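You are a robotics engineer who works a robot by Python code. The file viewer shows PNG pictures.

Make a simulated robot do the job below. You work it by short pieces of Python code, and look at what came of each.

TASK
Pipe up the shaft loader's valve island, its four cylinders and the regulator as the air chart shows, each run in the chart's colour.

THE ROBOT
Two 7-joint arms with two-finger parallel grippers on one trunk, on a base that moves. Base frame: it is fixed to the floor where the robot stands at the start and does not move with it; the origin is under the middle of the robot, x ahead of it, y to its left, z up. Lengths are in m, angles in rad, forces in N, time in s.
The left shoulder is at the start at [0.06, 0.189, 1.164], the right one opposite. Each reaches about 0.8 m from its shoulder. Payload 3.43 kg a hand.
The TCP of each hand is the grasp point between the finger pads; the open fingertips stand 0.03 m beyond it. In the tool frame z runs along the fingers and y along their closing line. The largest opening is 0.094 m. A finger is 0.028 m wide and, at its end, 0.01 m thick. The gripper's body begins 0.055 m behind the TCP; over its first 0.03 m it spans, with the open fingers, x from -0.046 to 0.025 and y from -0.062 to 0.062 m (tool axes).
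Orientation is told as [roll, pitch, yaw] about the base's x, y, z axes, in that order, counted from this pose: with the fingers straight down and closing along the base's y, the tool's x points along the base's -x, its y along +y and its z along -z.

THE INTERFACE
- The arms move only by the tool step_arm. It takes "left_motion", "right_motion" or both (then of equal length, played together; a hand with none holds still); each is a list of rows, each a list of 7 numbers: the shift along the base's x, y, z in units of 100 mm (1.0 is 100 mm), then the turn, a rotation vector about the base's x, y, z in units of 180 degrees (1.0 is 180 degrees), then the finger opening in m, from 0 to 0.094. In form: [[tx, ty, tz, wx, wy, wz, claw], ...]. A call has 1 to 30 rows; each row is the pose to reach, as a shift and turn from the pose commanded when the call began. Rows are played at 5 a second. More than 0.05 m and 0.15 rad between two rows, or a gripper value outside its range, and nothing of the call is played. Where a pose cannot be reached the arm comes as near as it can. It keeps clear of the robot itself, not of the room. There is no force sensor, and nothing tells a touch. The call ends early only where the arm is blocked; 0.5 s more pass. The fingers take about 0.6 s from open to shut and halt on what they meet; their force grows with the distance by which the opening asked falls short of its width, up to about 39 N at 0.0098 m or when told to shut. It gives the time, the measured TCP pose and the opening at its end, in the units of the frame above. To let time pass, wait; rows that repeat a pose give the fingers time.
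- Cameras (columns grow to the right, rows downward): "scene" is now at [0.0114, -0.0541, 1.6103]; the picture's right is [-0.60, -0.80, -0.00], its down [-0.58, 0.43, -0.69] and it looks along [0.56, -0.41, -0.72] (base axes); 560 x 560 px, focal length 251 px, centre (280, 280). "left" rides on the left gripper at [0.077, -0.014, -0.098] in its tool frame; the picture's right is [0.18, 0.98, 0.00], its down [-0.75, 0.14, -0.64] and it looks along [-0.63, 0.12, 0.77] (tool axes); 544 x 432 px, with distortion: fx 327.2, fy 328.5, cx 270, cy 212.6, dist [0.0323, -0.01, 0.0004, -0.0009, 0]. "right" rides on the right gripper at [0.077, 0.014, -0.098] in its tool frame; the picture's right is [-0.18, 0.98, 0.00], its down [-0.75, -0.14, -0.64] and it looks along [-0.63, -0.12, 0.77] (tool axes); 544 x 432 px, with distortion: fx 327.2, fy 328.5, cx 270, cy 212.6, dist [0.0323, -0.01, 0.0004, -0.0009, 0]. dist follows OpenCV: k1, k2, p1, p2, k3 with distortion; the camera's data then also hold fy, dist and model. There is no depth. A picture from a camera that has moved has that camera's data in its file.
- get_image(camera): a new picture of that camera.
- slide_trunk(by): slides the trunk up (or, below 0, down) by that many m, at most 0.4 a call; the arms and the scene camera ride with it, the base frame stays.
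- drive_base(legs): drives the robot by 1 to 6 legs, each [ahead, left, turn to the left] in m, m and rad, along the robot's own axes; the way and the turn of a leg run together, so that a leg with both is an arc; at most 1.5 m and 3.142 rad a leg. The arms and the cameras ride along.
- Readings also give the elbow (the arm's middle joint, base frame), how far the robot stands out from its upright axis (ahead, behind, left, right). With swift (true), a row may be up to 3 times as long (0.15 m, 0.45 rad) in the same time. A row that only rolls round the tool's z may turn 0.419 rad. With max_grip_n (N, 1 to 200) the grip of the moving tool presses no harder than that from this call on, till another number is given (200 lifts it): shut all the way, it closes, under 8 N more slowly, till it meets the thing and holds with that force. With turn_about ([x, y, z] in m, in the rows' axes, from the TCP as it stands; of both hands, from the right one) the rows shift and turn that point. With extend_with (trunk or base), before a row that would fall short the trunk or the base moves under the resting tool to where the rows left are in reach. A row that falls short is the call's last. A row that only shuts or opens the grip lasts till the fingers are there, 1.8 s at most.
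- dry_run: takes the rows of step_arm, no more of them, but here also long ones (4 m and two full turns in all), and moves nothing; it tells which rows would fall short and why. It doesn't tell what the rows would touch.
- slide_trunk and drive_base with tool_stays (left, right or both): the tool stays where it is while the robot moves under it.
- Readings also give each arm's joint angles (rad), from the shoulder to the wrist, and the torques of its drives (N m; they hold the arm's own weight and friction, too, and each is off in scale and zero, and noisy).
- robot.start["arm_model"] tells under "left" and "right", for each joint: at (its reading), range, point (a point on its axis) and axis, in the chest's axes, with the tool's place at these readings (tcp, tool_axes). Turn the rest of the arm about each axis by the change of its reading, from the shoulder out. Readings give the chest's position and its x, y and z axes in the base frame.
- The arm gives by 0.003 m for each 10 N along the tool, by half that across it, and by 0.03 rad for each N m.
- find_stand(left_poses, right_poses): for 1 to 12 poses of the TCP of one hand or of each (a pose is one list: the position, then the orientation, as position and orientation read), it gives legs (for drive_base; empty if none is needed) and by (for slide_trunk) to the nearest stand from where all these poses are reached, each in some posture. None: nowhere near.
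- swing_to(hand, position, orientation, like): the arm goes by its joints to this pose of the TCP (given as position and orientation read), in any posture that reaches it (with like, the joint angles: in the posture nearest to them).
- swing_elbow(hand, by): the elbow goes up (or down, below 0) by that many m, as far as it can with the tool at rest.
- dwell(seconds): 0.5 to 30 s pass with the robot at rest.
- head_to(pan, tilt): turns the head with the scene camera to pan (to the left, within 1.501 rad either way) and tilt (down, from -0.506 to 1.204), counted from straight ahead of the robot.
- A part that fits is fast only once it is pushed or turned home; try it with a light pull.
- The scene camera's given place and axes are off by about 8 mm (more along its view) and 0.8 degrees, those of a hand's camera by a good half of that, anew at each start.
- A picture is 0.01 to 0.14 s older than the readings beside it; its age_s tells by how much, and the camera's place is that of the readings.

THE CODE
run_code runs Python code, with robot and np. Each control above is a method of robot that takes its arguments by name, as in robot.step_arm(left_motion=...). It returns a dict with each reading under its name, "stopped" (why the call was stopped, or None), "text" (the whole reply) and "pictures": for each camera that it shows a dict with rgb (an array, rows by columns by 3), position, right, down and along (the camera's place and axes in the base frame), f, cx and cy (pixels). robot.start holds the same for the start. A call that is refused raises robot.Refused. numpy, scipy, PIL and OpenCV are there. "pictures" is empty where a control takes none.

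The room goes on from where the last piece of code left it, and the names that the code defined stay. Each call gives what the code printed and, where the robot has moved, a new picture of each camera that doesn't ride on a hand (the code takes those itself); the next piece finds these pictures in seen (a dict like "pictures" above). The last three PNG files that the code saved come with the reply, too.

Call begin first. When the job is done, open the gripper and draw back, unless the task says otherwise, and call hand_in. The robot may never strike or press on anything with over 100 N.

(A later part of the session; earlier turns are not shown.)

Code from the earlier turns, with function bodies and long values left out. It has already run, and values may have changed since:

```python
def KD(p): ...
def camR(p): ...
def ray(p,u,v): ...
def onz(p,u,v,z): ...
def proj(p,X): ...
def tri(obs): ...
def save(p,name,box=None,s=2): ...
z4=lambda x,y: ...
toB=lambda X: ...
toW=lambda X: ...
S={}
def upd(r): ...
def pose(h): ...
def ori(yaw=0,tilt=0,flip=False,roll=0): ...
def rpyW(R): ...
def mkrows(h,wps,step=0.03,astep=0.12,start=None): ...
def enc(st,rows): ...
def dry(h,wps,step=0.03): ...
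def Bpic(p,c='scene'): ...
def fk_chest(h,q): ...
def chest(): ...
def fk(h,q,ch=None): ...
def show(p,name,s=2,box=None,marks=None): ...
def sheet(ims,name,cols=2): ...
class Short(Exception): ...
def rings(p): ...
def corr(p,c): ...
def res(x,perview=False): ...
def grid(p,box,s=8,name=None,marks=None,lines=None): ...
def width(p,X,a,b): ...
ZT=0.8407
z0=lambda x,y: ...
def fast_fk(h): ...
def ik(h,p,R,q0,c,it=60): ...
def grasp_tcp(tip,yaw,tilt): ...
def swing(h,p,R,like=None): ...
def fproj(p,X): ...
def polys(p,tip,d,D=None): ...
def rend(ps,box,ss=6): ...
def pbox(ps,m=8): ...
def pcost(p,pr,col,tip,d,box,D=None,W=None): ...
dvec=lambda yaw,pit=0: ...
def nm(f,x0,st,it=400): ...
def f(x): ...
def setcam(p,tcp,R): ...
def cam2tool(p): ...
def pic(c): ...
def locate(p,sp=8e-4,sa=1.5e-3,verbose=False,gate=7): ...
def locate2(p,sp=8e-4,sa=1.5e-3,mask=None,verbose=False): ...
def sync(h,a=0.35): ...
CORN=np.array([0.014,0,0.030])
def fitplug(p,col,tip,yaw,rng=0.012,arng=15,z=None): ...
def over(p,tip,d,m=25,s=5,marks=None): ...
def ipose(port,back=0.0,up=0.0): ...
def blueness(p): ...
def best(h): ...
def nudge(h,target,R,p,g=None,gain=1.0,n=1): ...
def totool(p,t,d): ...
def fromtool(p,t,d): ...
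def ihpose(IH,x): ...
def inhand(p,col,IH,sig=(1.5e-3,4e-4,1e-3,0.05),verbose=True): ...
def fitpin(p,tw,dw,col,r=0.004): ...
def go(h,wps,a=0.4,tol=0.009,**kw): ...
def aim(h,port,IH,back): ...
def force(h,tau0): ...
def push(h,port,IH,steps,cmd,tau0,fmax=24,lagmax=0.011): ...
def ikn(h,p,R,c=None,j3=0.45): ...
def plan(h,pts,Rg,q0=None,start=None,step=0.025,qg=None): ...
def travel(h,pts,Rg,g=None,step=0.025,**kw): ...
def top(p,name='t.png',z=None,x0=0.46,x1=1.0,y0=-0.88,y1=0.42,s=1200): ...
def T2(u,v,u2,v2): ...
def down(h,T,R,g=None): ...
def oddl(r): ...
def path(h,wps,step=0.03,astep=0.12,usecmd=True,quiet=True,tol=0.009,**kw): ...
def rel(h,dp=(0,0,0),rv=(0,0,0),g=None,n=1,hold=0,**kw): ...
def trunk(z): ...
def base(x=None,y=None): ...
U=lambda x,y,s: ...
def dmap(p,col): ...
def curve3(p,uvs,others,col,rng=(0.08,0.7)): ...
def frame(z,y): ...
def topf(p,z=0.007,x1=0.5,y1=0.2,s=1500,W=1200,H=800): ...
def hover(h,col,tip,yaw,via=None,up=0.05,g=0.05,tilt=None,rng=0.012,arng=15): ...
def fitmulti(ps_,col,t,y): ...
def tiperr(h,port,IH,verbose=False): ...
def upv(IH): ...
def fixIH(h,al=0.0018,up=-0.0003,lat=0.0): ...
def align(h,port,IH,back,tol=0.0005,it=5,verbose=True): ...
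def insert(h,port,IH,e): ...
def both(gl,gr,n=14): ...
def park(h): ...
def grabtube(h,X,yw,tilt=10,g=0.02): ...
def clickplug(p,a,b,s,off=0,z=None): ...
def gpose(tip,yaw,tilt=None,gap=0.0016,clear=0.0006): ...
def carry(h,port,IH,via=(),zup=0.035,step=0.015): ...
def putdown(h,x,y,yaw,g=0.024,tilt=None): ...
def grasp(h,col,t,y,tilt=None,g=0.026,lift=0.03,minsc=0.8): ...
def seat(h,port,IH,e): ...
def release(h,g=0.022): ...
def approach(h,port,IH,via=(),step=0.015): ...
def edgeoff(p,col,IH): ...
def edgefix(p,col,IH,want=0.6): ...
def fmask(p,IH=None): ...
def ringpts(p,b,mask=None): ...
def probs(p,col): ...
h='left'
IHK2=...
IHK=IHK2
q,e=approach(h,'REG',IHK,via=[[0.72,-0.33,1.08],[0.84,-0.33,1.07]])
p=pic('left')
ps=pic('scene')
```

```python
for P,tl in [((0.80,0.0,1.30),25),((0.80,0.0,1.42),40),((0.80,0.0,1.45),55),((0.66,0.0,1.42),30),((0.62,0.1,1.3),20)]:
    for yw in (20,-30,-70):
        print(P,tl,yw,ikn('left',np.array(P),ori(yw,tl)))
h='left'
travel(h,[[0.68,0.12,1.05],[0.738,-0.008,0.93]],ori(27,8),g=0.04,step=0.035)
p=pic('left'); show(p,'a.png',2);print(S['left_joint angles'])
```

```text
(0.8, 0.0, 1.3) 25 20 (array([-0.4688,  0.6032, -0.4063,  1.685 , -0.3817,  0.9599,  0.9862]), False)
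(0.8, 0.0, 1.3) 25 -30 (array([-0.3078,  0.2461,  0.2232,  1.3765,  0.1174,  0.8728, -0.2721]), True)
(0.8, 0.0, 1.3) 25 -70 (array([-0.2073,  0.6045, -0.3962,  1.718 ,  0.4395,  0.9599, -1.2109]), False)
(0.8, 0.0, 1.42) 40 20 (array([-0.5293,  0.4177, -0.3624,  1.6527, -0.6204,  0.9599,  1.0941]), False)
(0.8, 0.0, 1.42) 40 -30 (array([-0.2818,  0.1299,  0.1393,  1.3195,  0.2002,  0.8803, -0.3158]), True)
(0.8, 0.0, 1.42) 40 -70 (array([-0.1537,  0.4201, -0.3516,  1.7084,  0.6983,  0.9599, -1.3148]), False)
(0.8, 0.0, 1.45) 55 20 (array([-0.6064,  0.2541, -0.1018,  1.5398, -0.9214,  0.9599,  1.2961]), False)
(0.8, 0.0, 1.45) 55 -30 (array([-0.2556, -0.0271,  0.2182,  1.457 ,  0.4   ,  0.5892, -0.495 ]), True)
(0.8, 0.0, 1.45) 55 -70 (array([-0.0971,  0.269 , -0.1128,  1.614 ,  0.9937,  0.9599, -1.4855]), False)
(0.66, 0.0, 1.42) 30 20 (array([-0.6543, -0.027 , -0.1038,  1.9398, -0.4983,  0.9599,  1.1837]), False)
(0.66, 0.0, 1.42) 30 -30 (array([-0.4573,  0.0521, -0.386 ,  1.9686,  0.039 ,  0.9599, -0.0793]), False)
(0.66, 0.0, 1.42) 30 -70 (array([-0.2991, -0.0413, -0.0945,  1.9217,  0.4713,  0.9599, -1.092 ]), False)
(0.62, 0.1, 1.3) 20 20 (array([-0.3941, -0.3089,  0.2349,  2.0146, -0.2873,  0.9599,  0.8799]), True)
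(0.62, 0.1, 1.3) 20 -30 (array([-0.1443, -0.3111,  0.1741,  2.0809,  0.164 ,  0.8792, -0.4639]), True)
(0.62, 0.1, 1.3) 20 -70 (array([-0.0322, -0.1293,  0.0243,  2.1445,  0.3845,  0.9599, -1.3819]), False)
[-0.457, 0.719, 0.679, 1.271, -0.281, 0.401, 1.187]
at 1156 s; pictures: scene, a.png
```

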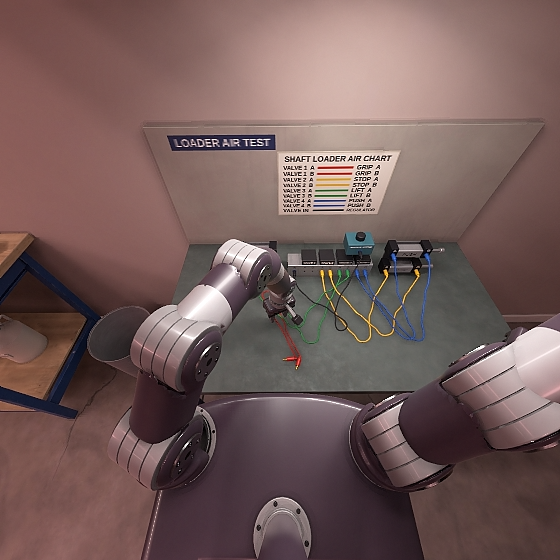

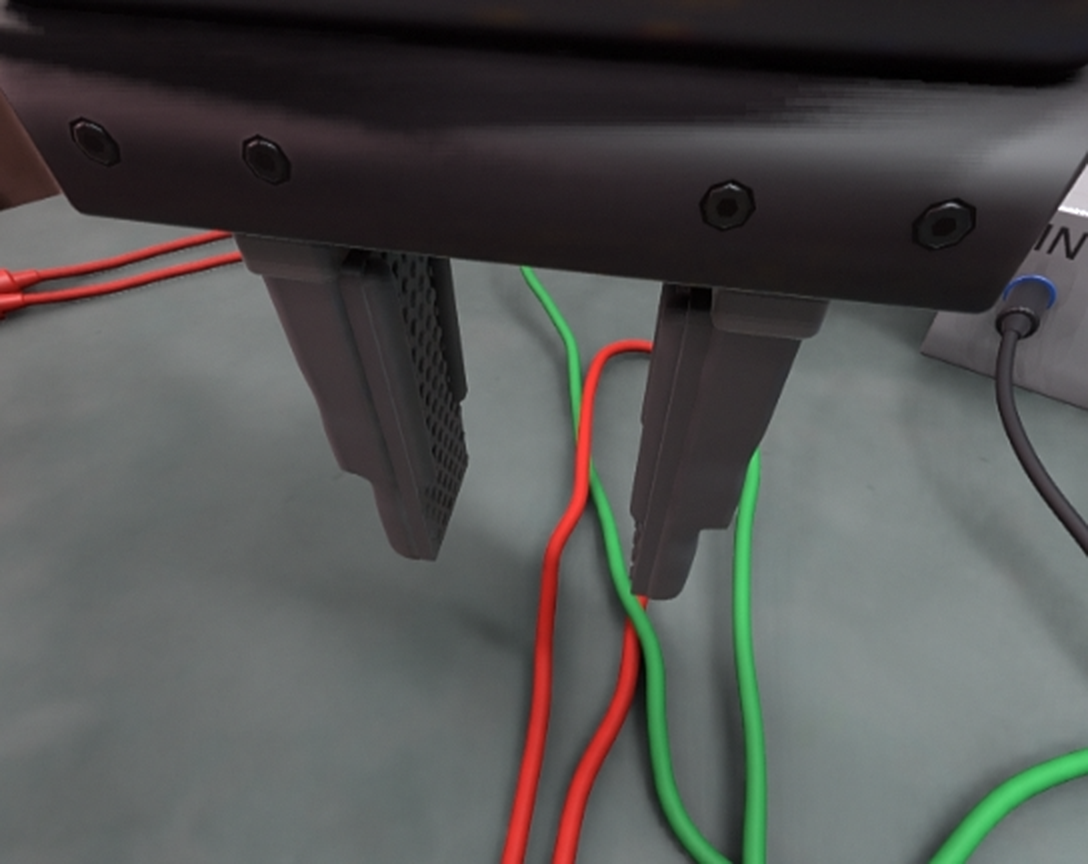

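```python
A=onz(p,*U(545,630,2),0.8435);B=onz(p,*U(539,710,2),0.8435);print(A,B)
yw=np.degrees(np.arctan2(A[1]-B[1],A[0]-B[0]));print(yw)
X=(A+B)/2
T,R=grabtube(h,X,yw,8,g=0.015)
travel(h,[[0.75,0.0,0.93],[0.79,0.0,1.15]],ori(0,18),step=0.015)
ps=pic('scene');show(ps,'a.png',4,box=(200,220,400,400))
travel(h,[[0.80,-0.01,1.30]],ori(-28,28),step=0.015)
ps=pic('scene');show(ps,'b.png',4,box=(200,180,400,400));print(S['left_finger_gap'])
```

```text
[ 0.7481 -0.0055  0.8435] [ 0.7283 -0.0185  0.8435]
33.49188681540777
gap 0.0042
0.004
at 1167 s; pictures: scene, a.png, b.png
```

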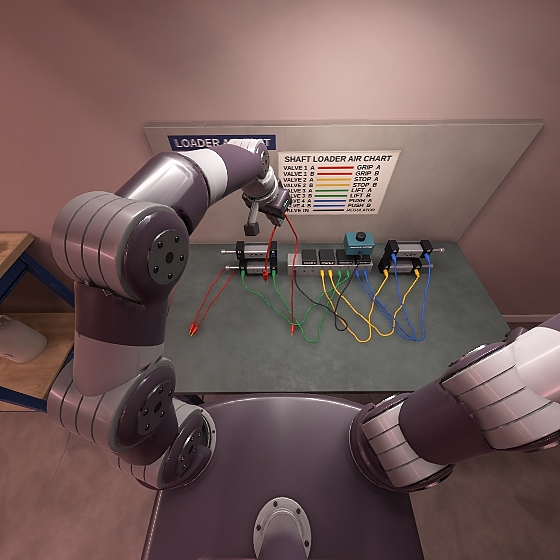

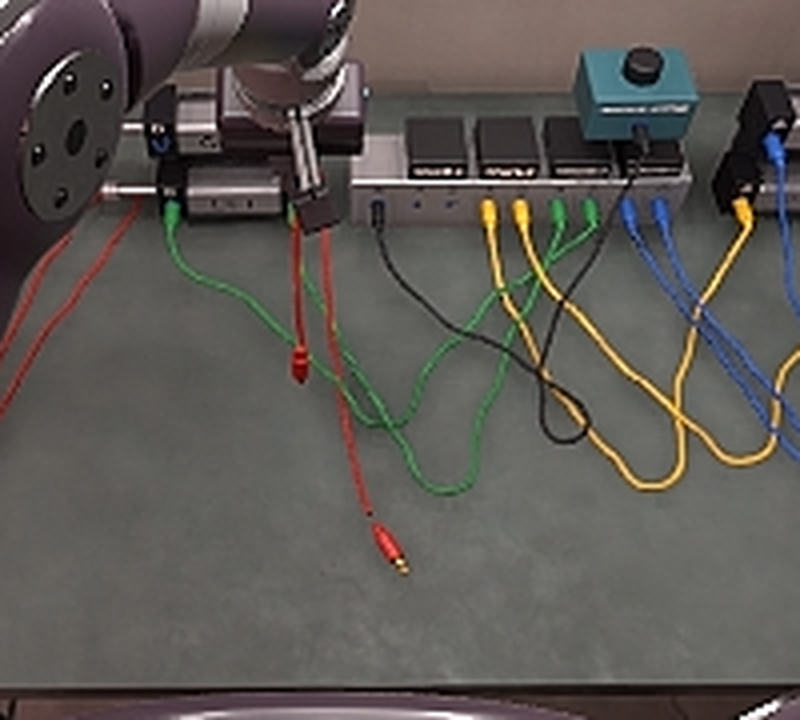

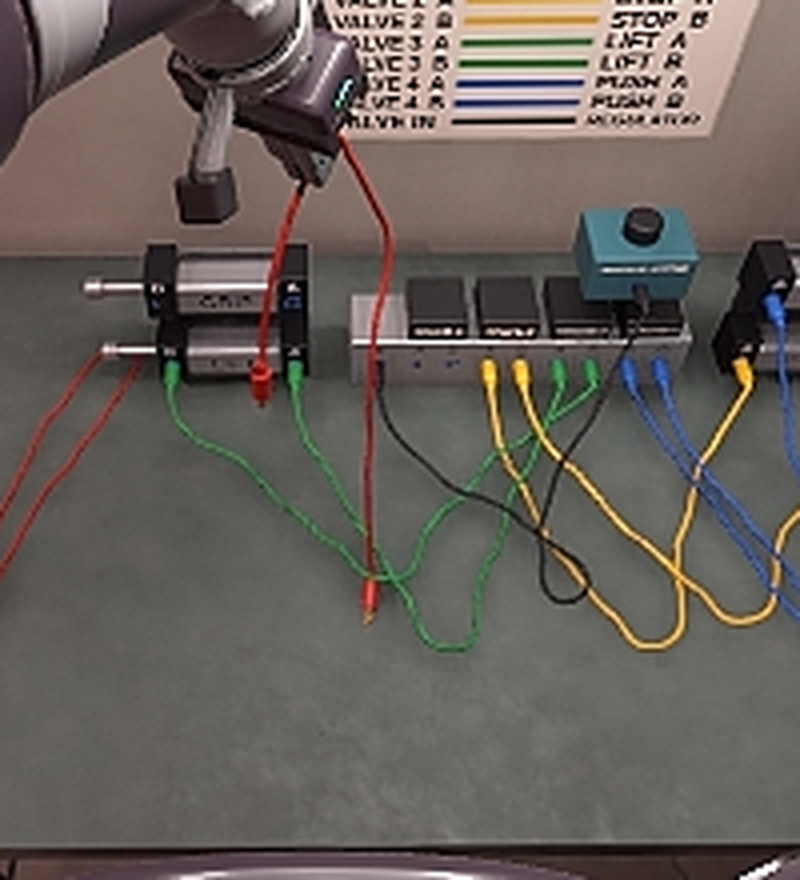

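```python
travel(h,[[0.83,0.0,1.32]],ori(-28,30),step=0.012)
try: trunk(1.36)
except robot.Refused as ex: print(ex)
print(chest()[0],pose('left')[0])
ps=pic('scene');show(ps,'b.png',4,box=(200,180,400,400));print(S['left_finger_gap'])
```

```text
[ 0.2752 -0.0225  1.3593] [ 0.8303 -0.0013  1.432 ]
0.004
at 1173 s; pictures: scene, b.png
```

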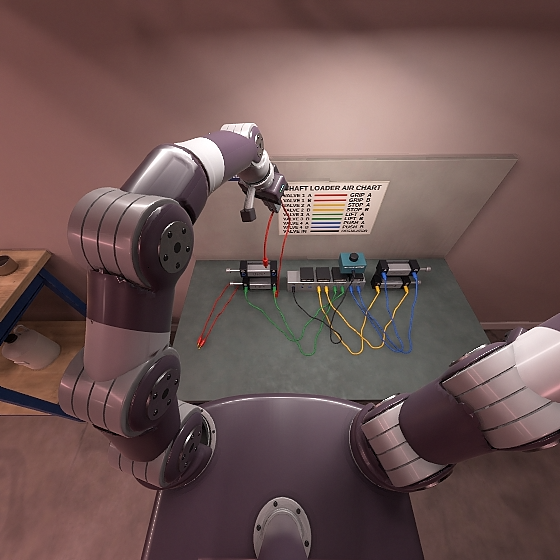

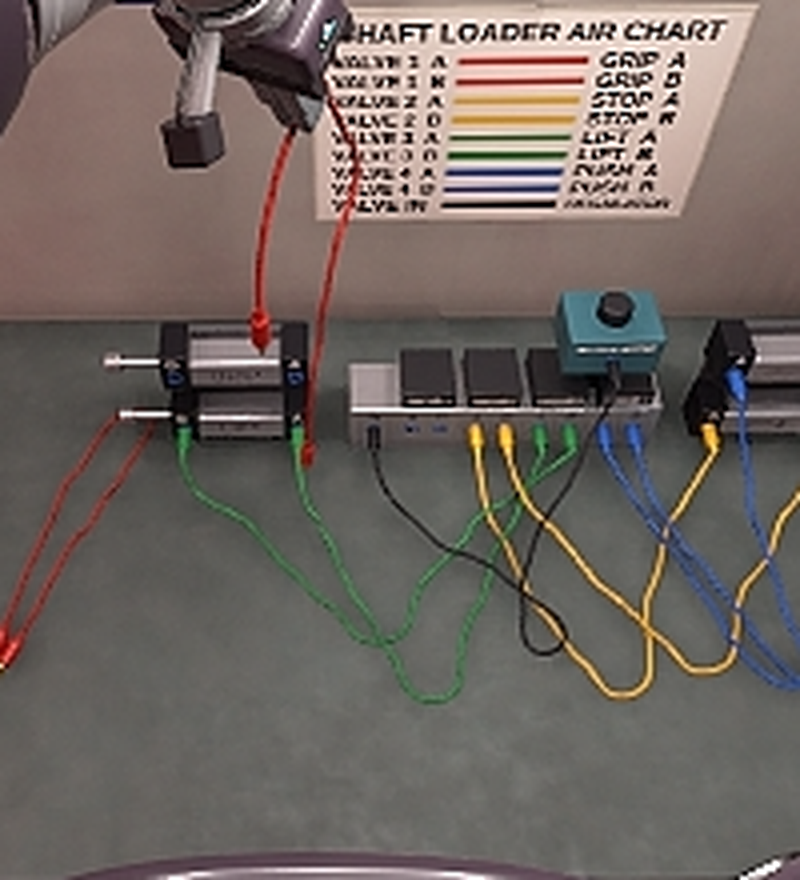

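```python
for z in (0.90,0.94,0.98): print(onz(ps,276.75,295,z))
for P in [(0.60,0.04,1.42),(0.58,0.04,1.40)]:
    for yw,tl in [(-28,30),(-50,25),(-70,20),(-50,35)]: print(P,yw,tl,ikn('left',np.array(P),ori(yw,tl)))
travel(h,[[0.60,0.04,1.42]],ori(-45,30),step=0.015)
robot.dwell(seconds=1.0)
ps=pic('scene');show(ps,'b.png',3,box=(150,180,400,420));print(S['left_joint angles'])
```

```text
[ 0.9109 -0.0031  0.9   ]
[ 0.8834 -0.004   0.94  ]
[ 0.8559 -0.005   0.98  ]
(0.6, 0.04, 1.42) -28 30 (array([-0.427 , -0.3117, -0.0333,  2.3197,  0.0502,  0.6459, -0.0939]), True)
(0.6, 0.04, 1.42) -50 25 (array([-0.2848, -0.307 ,  0.109 ,  2.1473,  0.3166,  0.8485, -0.757 ]), True)
(0.6, 0.04, 1.42) -70 20 (array([-0.2606,  0.008 , -0.3203,  2.3008,  0.3438,  0.9599, -1.1295]), False)
(0.6, 0.04, 1.42) -50 35 (array([-0.196 , -0.3111, -0.0069,  2.3314,  0.5778,  0.7158, -1.0396]), True)
(0.58, 0.04, 1.4) -28 30 (array([-0.4744, -0.3051, -0.1226,  2.4718,  0.0121,  0.5751, -0.0228]), True)
(0.58, 0.04, 1.4) -50 25 (array([-0.3128, -0.3113,  0.0345,  2.3005,  0.3272,  0.7699, -0.7559]), True)
(0.58, 0.04, 1.4) -70 20 (array([-0.2727, -0.2795,  0.1502,  2.1317,  0.3452,  0.9599, -1.1229]), True)
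(0.58, 0.04, 1.4) -50 35 (array([-0.2182, -0.3028, -0.1032,  2.4909,  0.6177,  0.6455, -1.0777]), True)
[-0.262, -0.328, 0.049, 2.255, 0.377, 0.744, -0.749]
at 1181 s; pictures: scene, b.png
```

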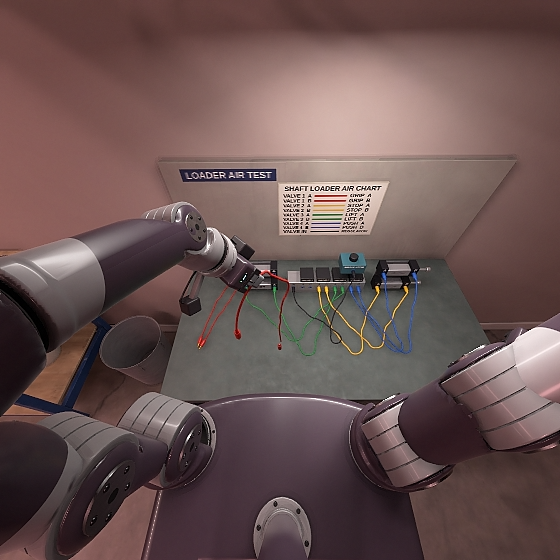

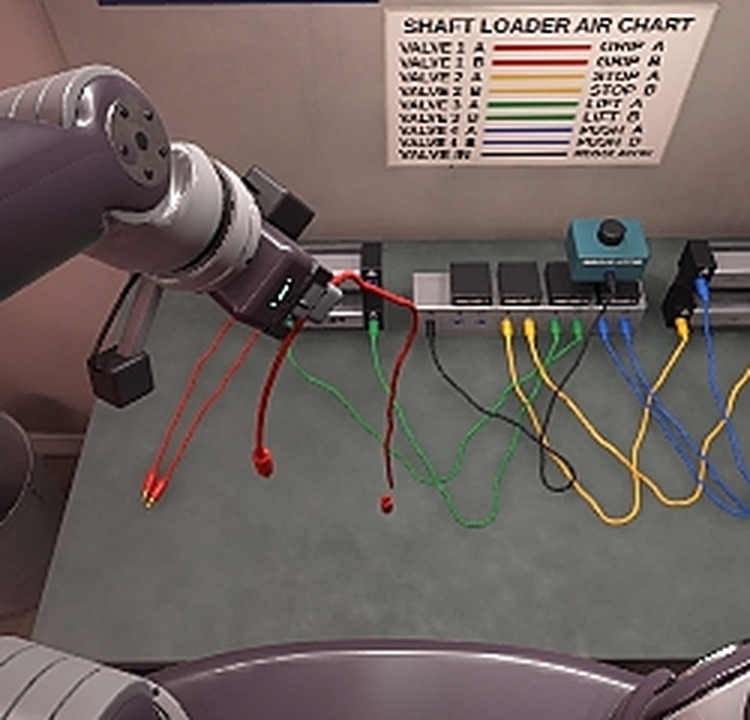

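```python
print(onz(ps,279,349,0.91))
travel(h,[[0.575,0.05,1.375]],ori(-45,30),step=0.01)
travel(h,[[0.585,0.09,1.335],[0.61,0.20,1.25],[0.63,0.33,1.17]],ori(-70,15),step=0.01)
ps=pic('scene');top(ps,'a.png',x0=0.48,x1=1.08,y0=-0.35,y1=0.42,s=2000);print(S['left_joint angles'])
```

```text
[ 0.6607 -0.0134  0.91  ]
[0.665, 0.417, 0.365, 1.911, 0.469, 0.585, -2.293]
at 1194 s; pictures: scene, a.png
```

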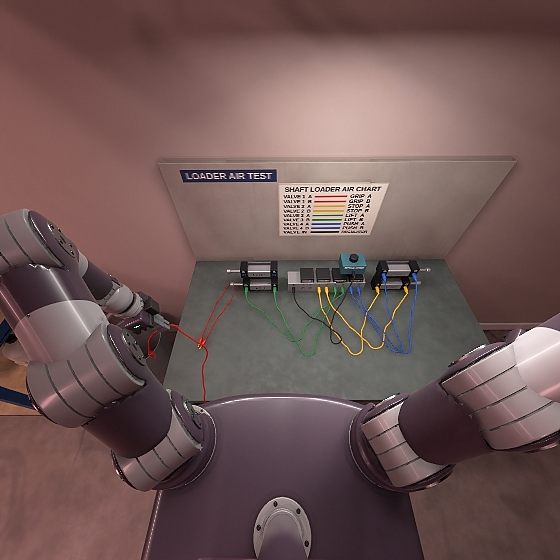

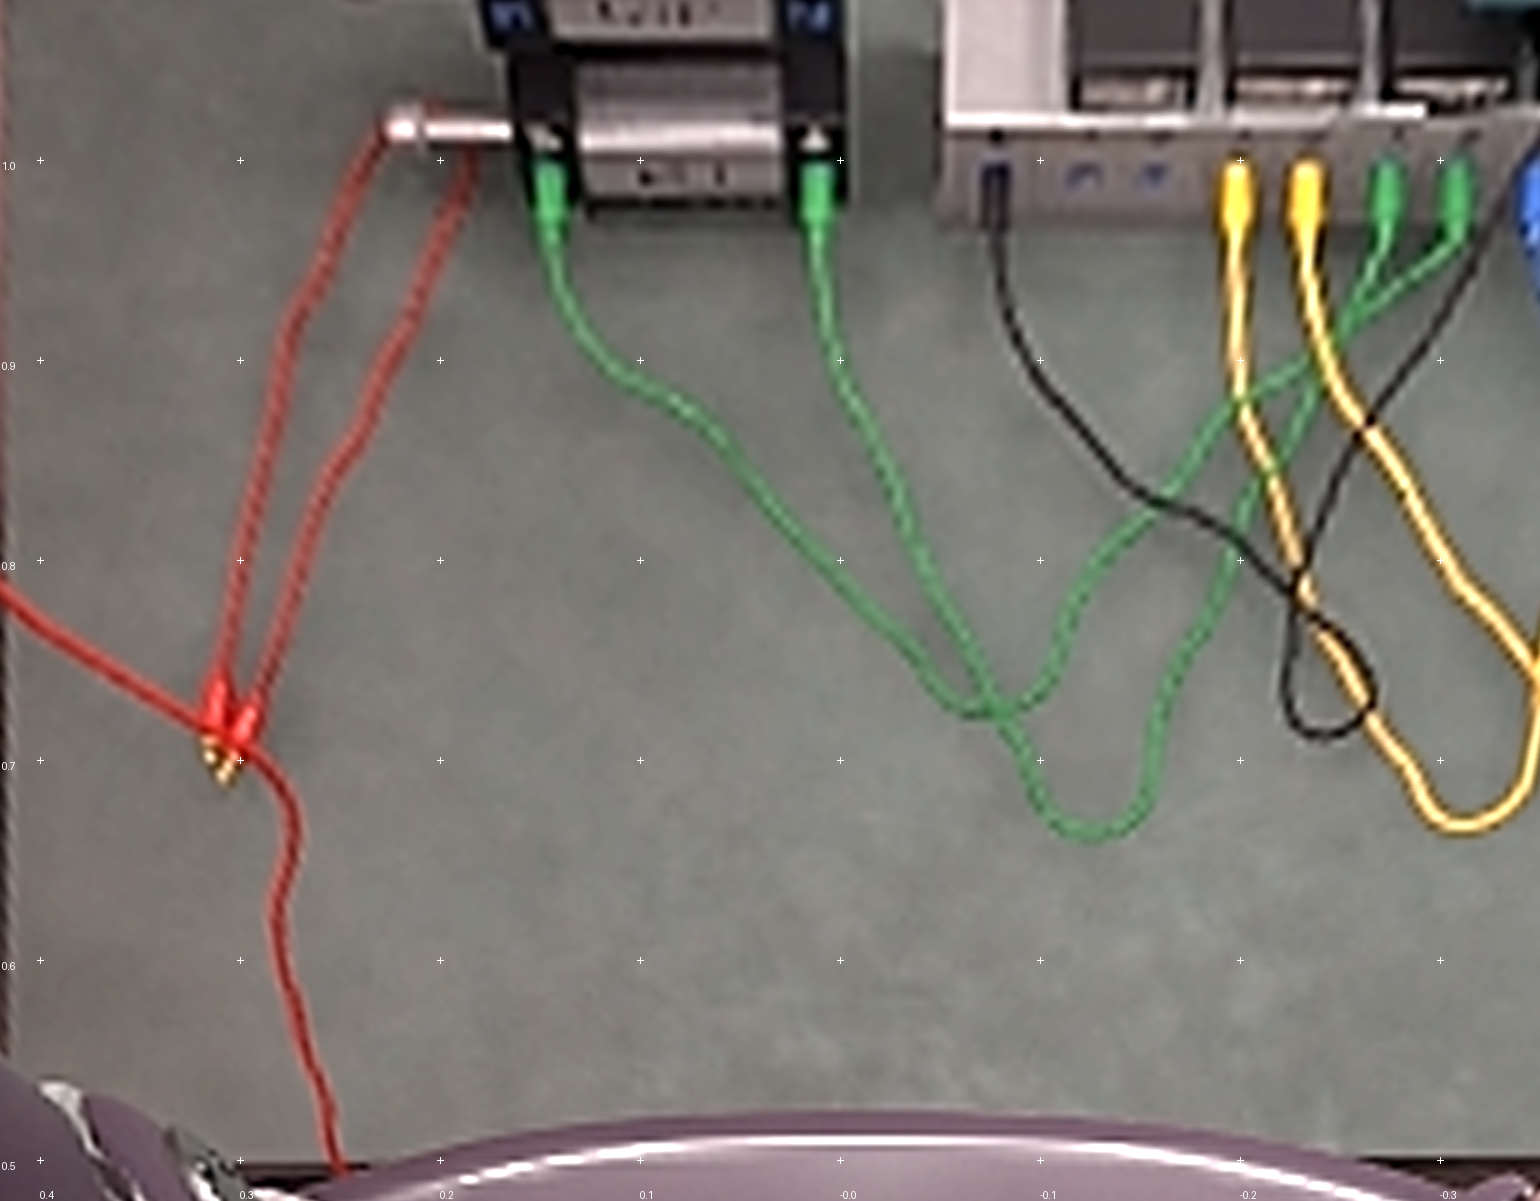

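```python
travel(h,[[0.66,0.27,1.30],[0.68,0.17,1.40]],ori(-20,20),step=0.015)
robot.dwell(seconds=0.8)
ps=pic('scene');a=show(ps,None,3,box=(150,200,350,420))
travel(h,[[0.68,0.19,1.33]],ori(10,15),step=0.01)
ps=pic('scene');b=show(ps,None,3,box=(150,200,350,420))
travel(h,[[0.68,0.22,1.27]],ori(10,15),step=0.01)
ps=pic('scene');c=show(ps,None,3,box=(150,200,350,420))
sheet([a,b,c],'b.png',3)
```

```text
at 1205 s; pictures: scene, b.png
```

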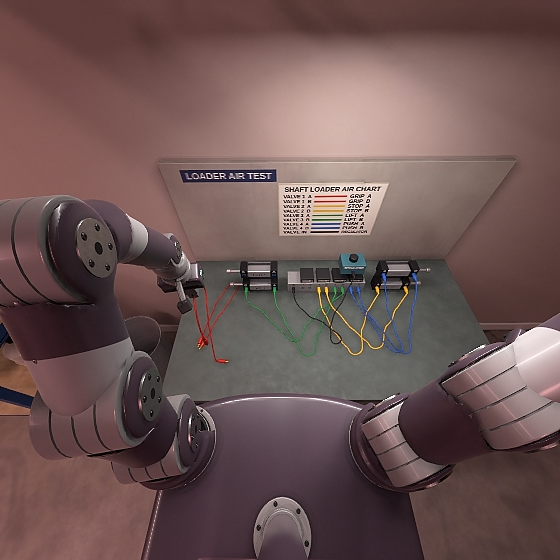

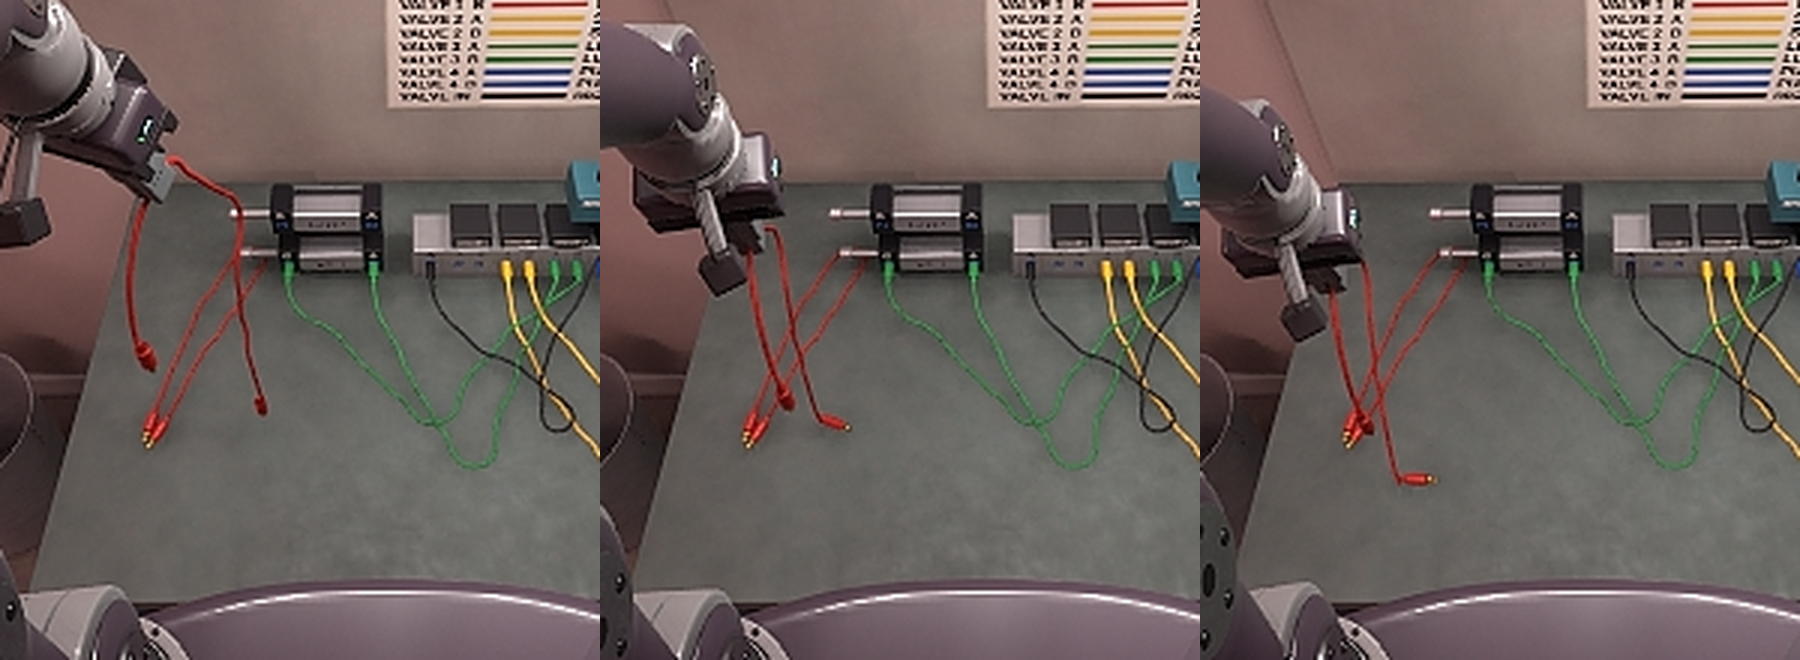

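```python
travel(h,[[0.74,0.17,1.29]],ori(-85,10),step=0.012)
ps=pic('scene');a=show(ps,None,3,box=(150,200,350,420))
travel(h,[[0.76,0.12,1.20]],ori(-90,10),step=0.01)
ps=pic('scene');b=show(ps,None,3,box=(150,200,350,420))
travel(h,[[0.76,0.08,1.12]],ori(-95,10),step=0.01)
ps=pic('scene');c=show(ps,None,3,box=(150,200,350,420))
sheet([a,b,c],'b.png',3);print(S['left_joint angles'])
```

```text
[-0.112, 0.726, 0.314, 1.555, 0.333, 0.569, -1.829]
at 1217 s; pictures: scene, b.png
```

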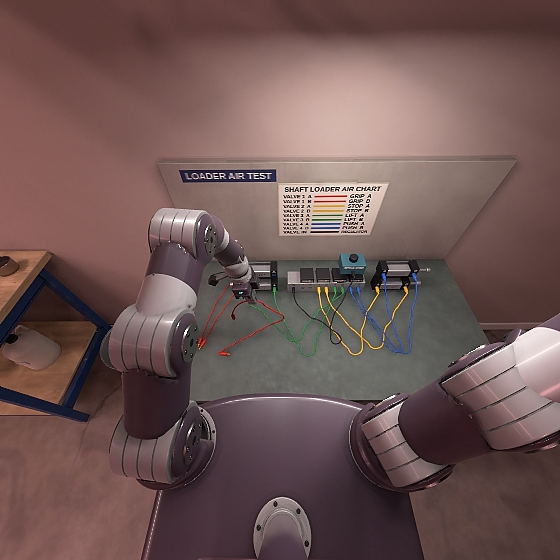

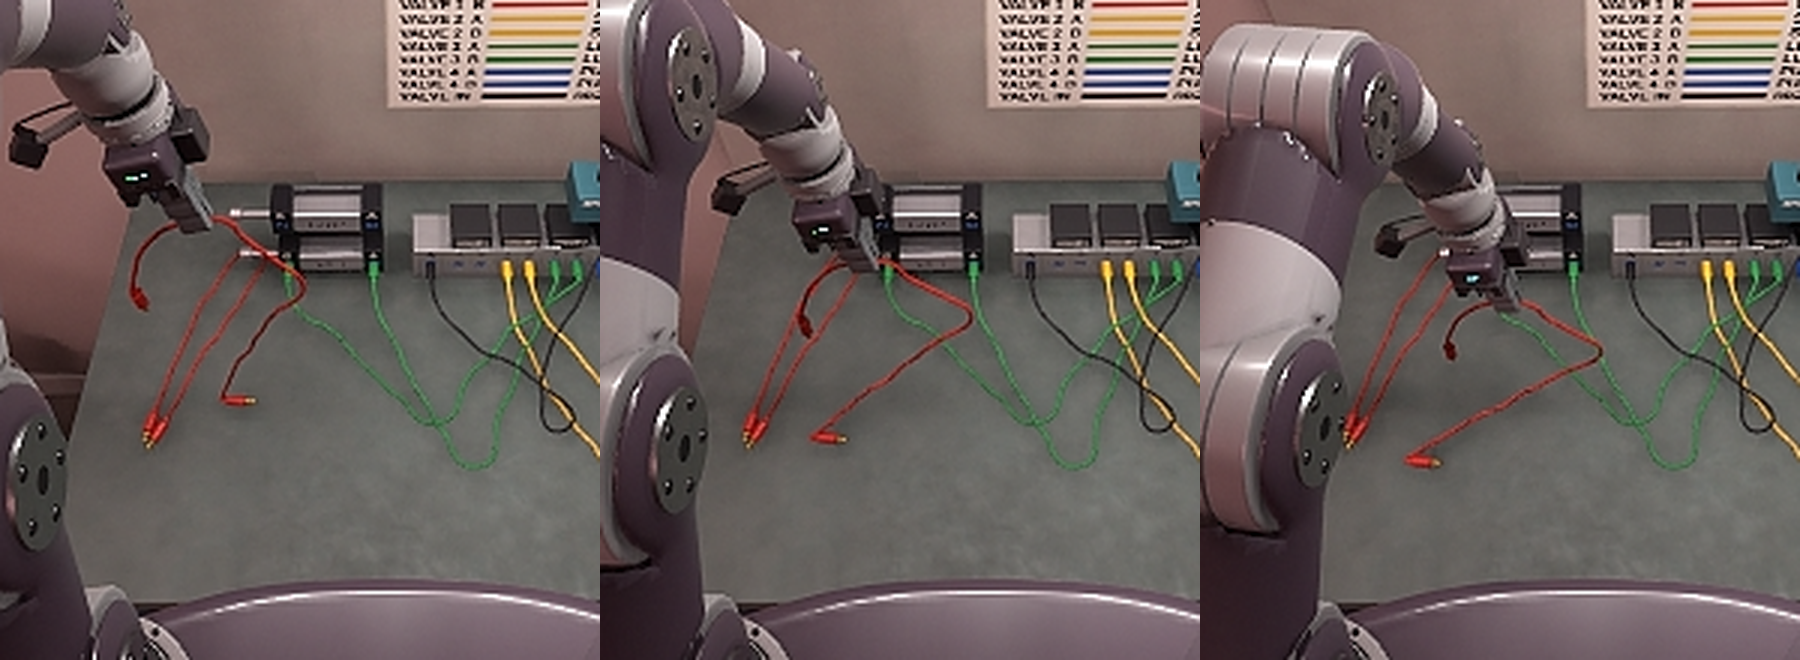

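```python
travel(h,[[0.72,0.16,1.28],[0.67,0.29,1.385]],ori(-85,14),step=0.02)
robot.dwell(seconds=0.6)
ps=pic('scene');a=show(ps,None,3,box=(150,200,350,420))
travel(h,[[0.67,0.26,1.345],[0.68,0.15,1.30]],ori(-88,10),step=0.01)
ps=pic('scene');b=show(ps,None,3,box=(150,200,350,420))
travel(h,[[0.73,0.055,1.20],[0.74,0.02,1.12]],ori(-92,10),step=0.01)
ps=pic('scene');c=show(ps,None,3,box=(150,200,350,420))
sheet([a,b,c],'b.png',3);print(S['left_joint angles'])
```

```text
Traceback (most recent call last):
  File "code152", line 1, in <module>
    travel(h,[[0.72,0.16,1.28],[0.67,0.29,1.385]],ori(-85,14),step=0.02)
    ~~~~~~^^^^^^^^^^^^^^^^^^^^^^^^^^^^^^^^^^^^^^^^^^^^^^^^^^^^^^^^^^^^^^
  File "code35", line 20, in travel
    w,Q,ok=plan(h,pts,Rg,step=step,**kw)
           ~~~~^^^^^^^^^^^^^^^^^^^^^^^^^
  File "code35", line 8, in plan
    if not ok: raise Short(f'goal not reachable {qg}')
               ^^^^^^^^^^^^^^^^^^^^^^^^^^^^^^^^^^^^^^^
Short: goal not reachable [ 0.4626  0.4044 -0.3964  2.186   0.2656  0.9599 -2.0902]
at 1217 s; pictures: none, as the robot has not moved
```

```python
travel(h,[[0.72,0.16,1.28],[0.66,0.29,1.385]],ori(-55,14),step=0.02)
robot.dwell(seconds=0.6)
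ps=pic('scene');a=show(ps,None,3,box=(150,200,350,420))
travel(h,[[0.665,0.26,1.345],[0.68,0.15,1.30]],ori(-85,10),step=0.01)
ps=pic('scene');b=show(ps,None,3,box=(150,200,350,420))
travel(h,[[0.73,0.055,1.20],[0.74,0.02,1.12]],ori(-92,10),step=0.01)
ps=pic('scene');c=show(ps,None,3,box=(150,200,350,420))
sheet([a,b,c],'b.png',3);print(S['left_joint angles'])
```

```text
Traceback (most recent call last):
  File "code153", line 1, in <module>
    travel(h,[[0.72,0.16,1.28],[0.66,0.29,1.385]],ori(-55,14),step=0.02)
    ~~~~~~^^^^^^^^^^^^^^^^^^^^^^^^^^^^^^^^^^^^^^^^^^^^^^^^^^^^^^^^^^^^^^
  File "code35", line 20, in travel
    w,Q,ok=plan(h,pts,Rg,step=step,**kw)
           ~~~~^^^^^^^^^^^^^^^^^^^^^^^^^
  File "code35", line 8, in plan
    if not ok: raise Short(f'goal not reachable {qg}')
               ^^^^^^^^^^^^^^^^^^^^^^^^^^^^^^^^^^^^^^^
Short: goal not reachable [ 0.4929  0.3097 -0.3514  2.1716  0.2897  0.9599 -1.6086]
at 1217 s; pictures: none, as the robot has not moved
```

```python
Ptop=np.array([0.66,0.28,1.38]);cands=[]
for yw in (-80,-60,-40,-20):
    for tl in (10,20,30):
        for ro in (0,-15,15):
            q_,ok=ikn('left',Ptop,ori(yw,tl,roll=ro))
            if ok: cands.append((yw,tl,ro,round(q_[5],2)))
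print(cands)
```

```text
[(-80, 10, 15, np.float64(0.9)), (-80, 20, 15, np.float64(0.96)), (-60, 10, 15, np.float64(0.81)), (-60, 20, 15, np.float64(0.83)), (-60, 30, 15, np.float64(0.9)), (-40, 10, 15, np.float64(0.76)), (-40, 20, 0, np.float64(0.96)), (-40, 20, 15, np.float64(0.68)), (-40, 30, 0, np.float64(0.96)), (-40, 30, 15, np.float64(0.67)), (-20, 10, 0, np.float64(0.96)), (-20, 10, 15, np.float64(0.79)), (-20, 20, 0, np.float64(0.86)), (-20, 20, 15, np.float64(0.61)), (-20, 30, 0, np.float64(0.78)), (-20, 30, 15, np.float64(0.44))]
at 1217 s; pictures: none, as the robot has not moved
```

```python
travel(h,[[0.72,0.16,1.28],Ptop],ori(-70,14,roll=15),step=0.02)
robot.dwell(seconds=0.6)
ps=pic('scene');a=show(ps,None,3,box=(150,200,350,420))
travel(h,[[0.665,0.25,1.34],[0.68,0.14,1.295]],ori(-85,10,roll=8),step=0.01)
ps=pic('scene');b=show(ps,None,3,box=(150,200,350,420))
travel(h,[[0.73,0.05,1.20],[0.74,0.02,1.12]],ori(-92,10),step=0.01)
ps=pic('scene');c=show(ps,None,3,box=(150,200,350,420))
sheet([a,b,c],'b.png',3);print(S['left_joint angles'])
```

```text
[-0.264, 0.667, 0.384, 1.566, 0.353, 0.506, -1.649]
at 1233 s; pictures: scene, b.png
```

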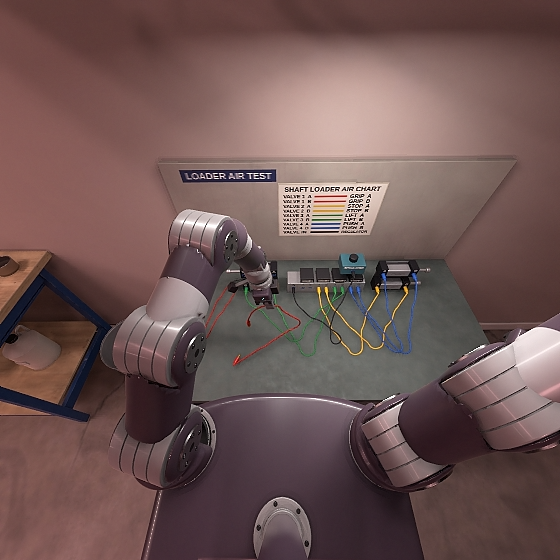

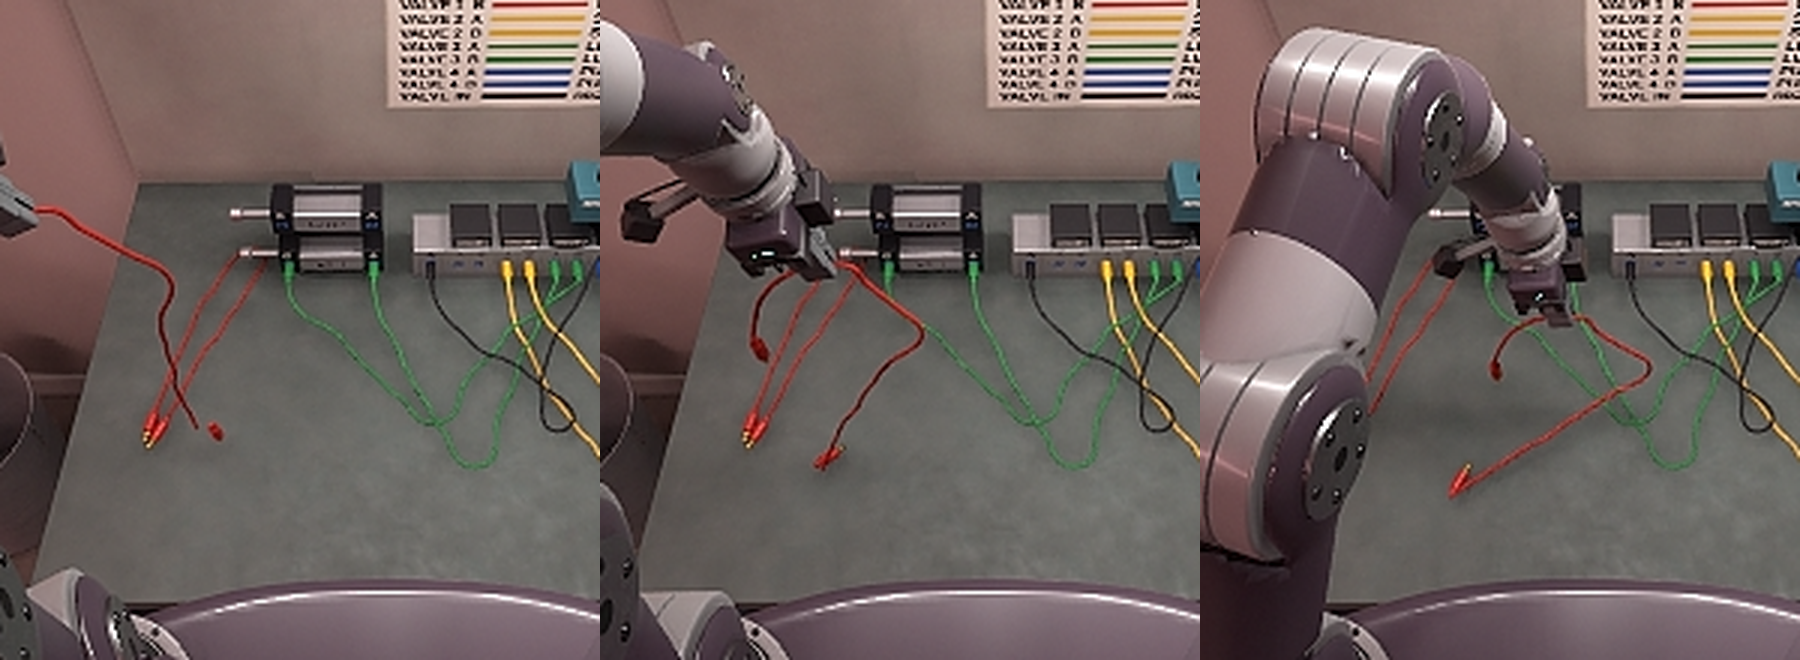

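```python
travel(h,[[0.76,0.08,1.02]],ori(-92,10),step=0.01)
robot.dwell(seconds=0.6)
ps=pic('scene');a=show(ps,None,3,box=(150,200,350,420))
Rl=ori(-92,8);zl=ZT+0.003-(Rl@CORN)[2]
travel(h,[[0.76,0.075,0.99],[0.76,0.02,0.93],[0.76,0.0,zl+0.012]],Rl,step=0.008)
ps=pic('scene');b=show(ps,None,3,box=(150,200,350,420))
sheet([a,b],'b.png',3);print(S['left_joint angles'],zl)
top(ps,'a.png',x0=0.48,x1=1.08,y0=-0.35,y1=0.42,s=2000)
p=pic('left');show(p,'c.png',1.5)
```

```text
[-0.305, 1.438, 0.295, 1.004, 0.365, 0.393, -1.628] 0.875356465475688
at 1242 s; pictures: scene, b.png, a.png, c.png
```

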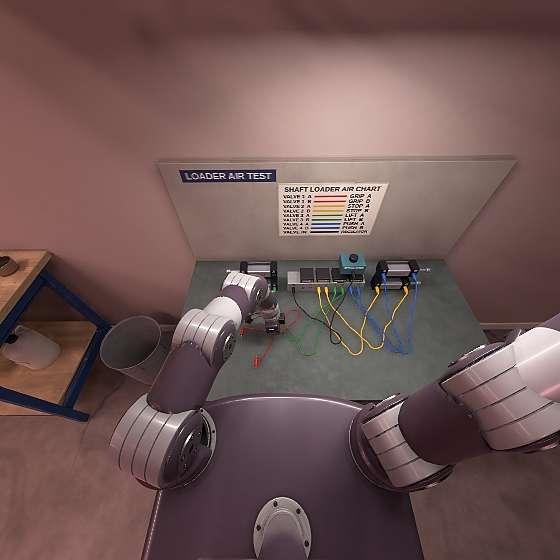

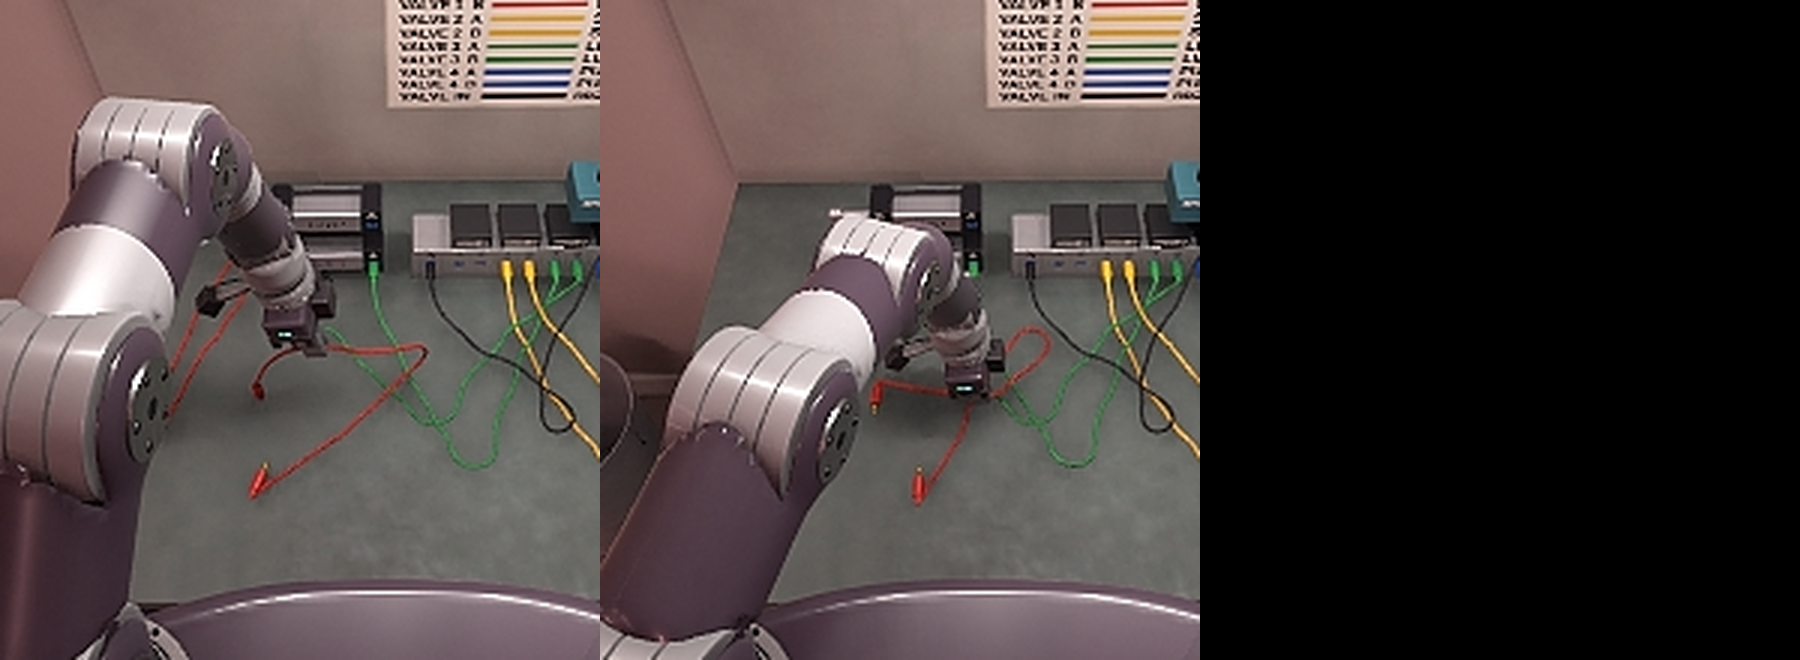

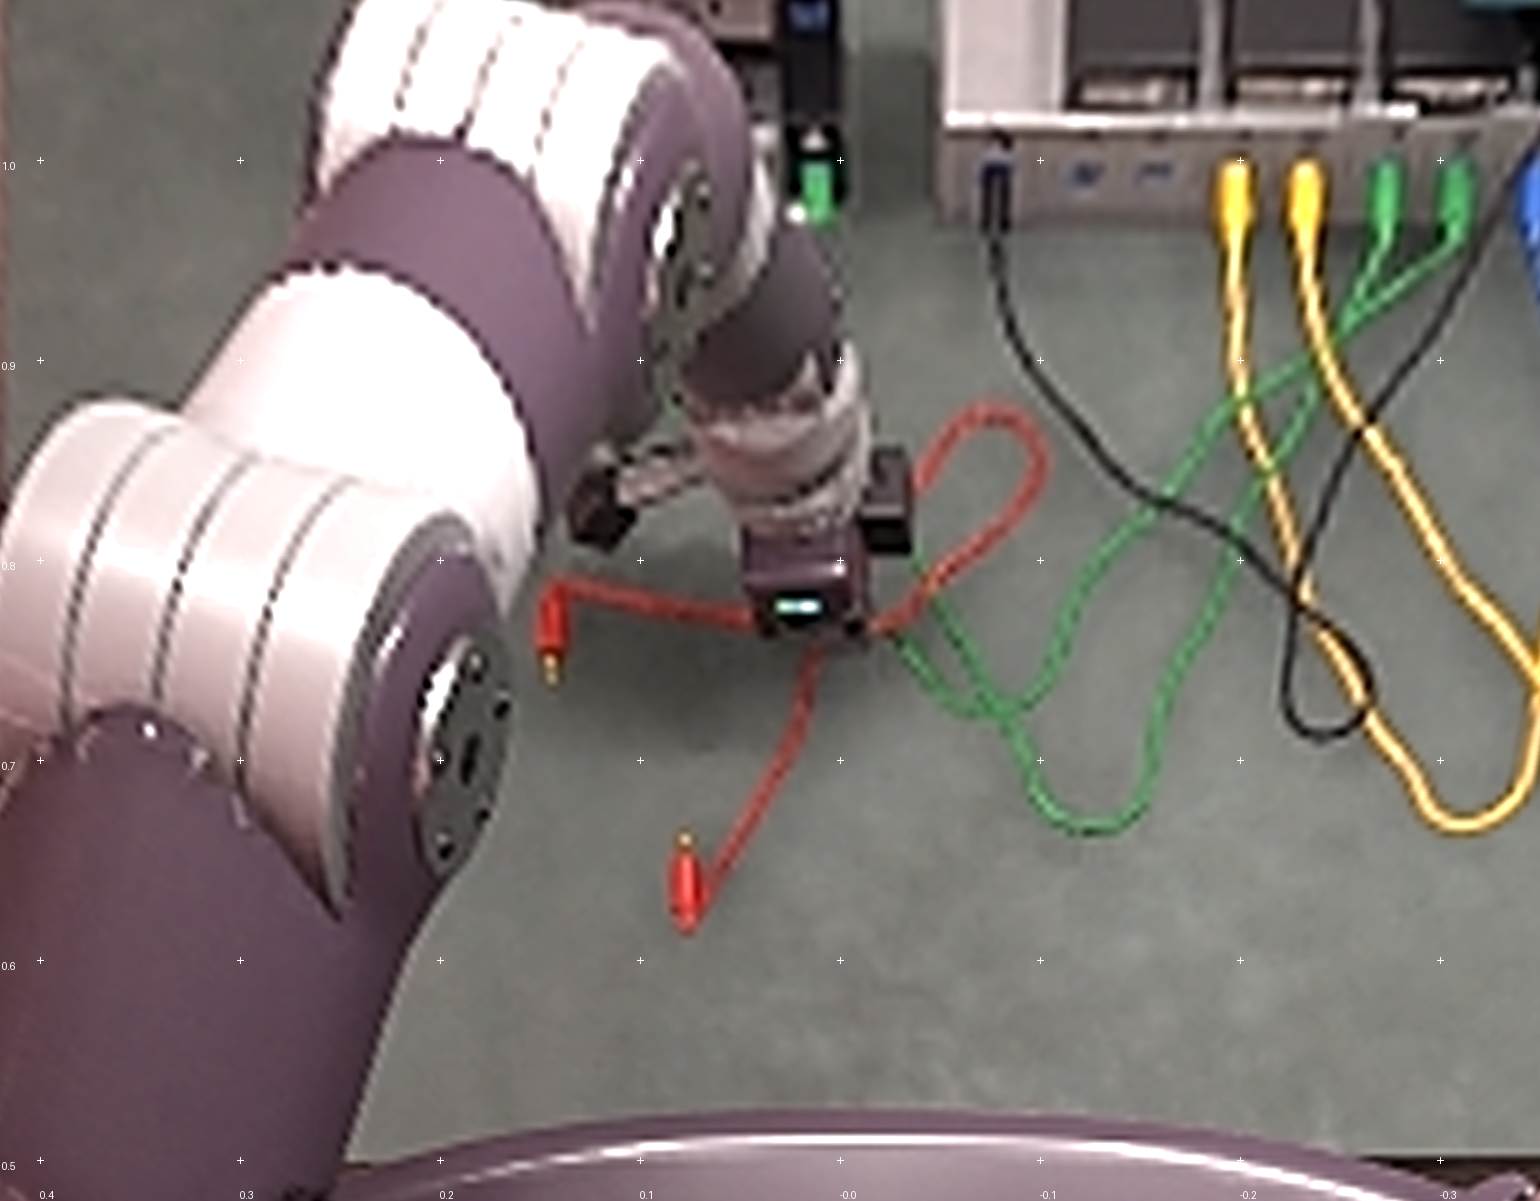

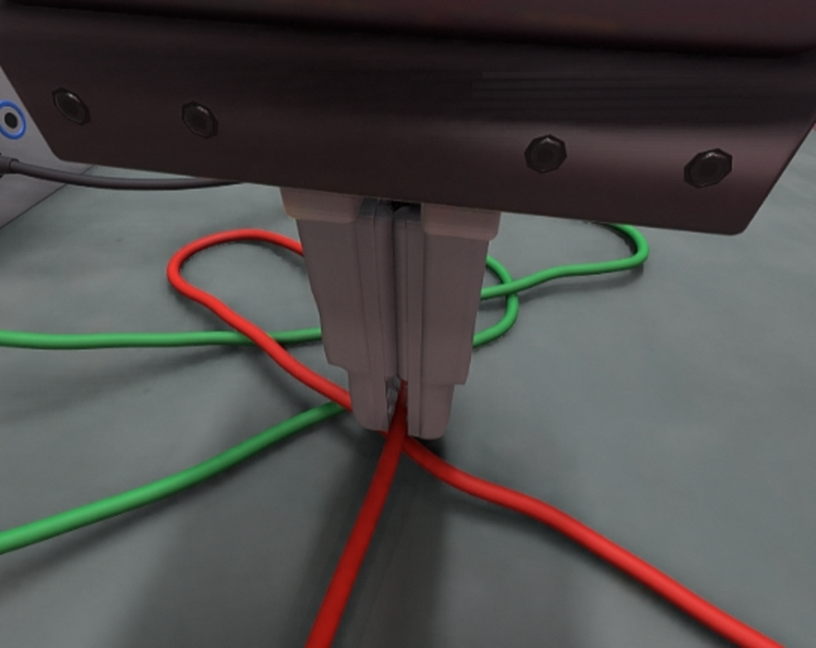

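```python
rel(h,g=0.014);rel(h,(0,0,0.07),n=4)
travel(h,[[0.70,0.10,1.08]],ori(-40,10),step=0.035)
trunk(1.26)
travel(h,[[0.62,0.36,1.08]],ori(-10,10),step=0.04)
ps=pic('scene');top(ps,'a.png',x0=0.48,x1=1.08,y0=-0.35,y1=0.42,s=2000)
```

```text
at 1251 s; pictures: scene, a.png
```

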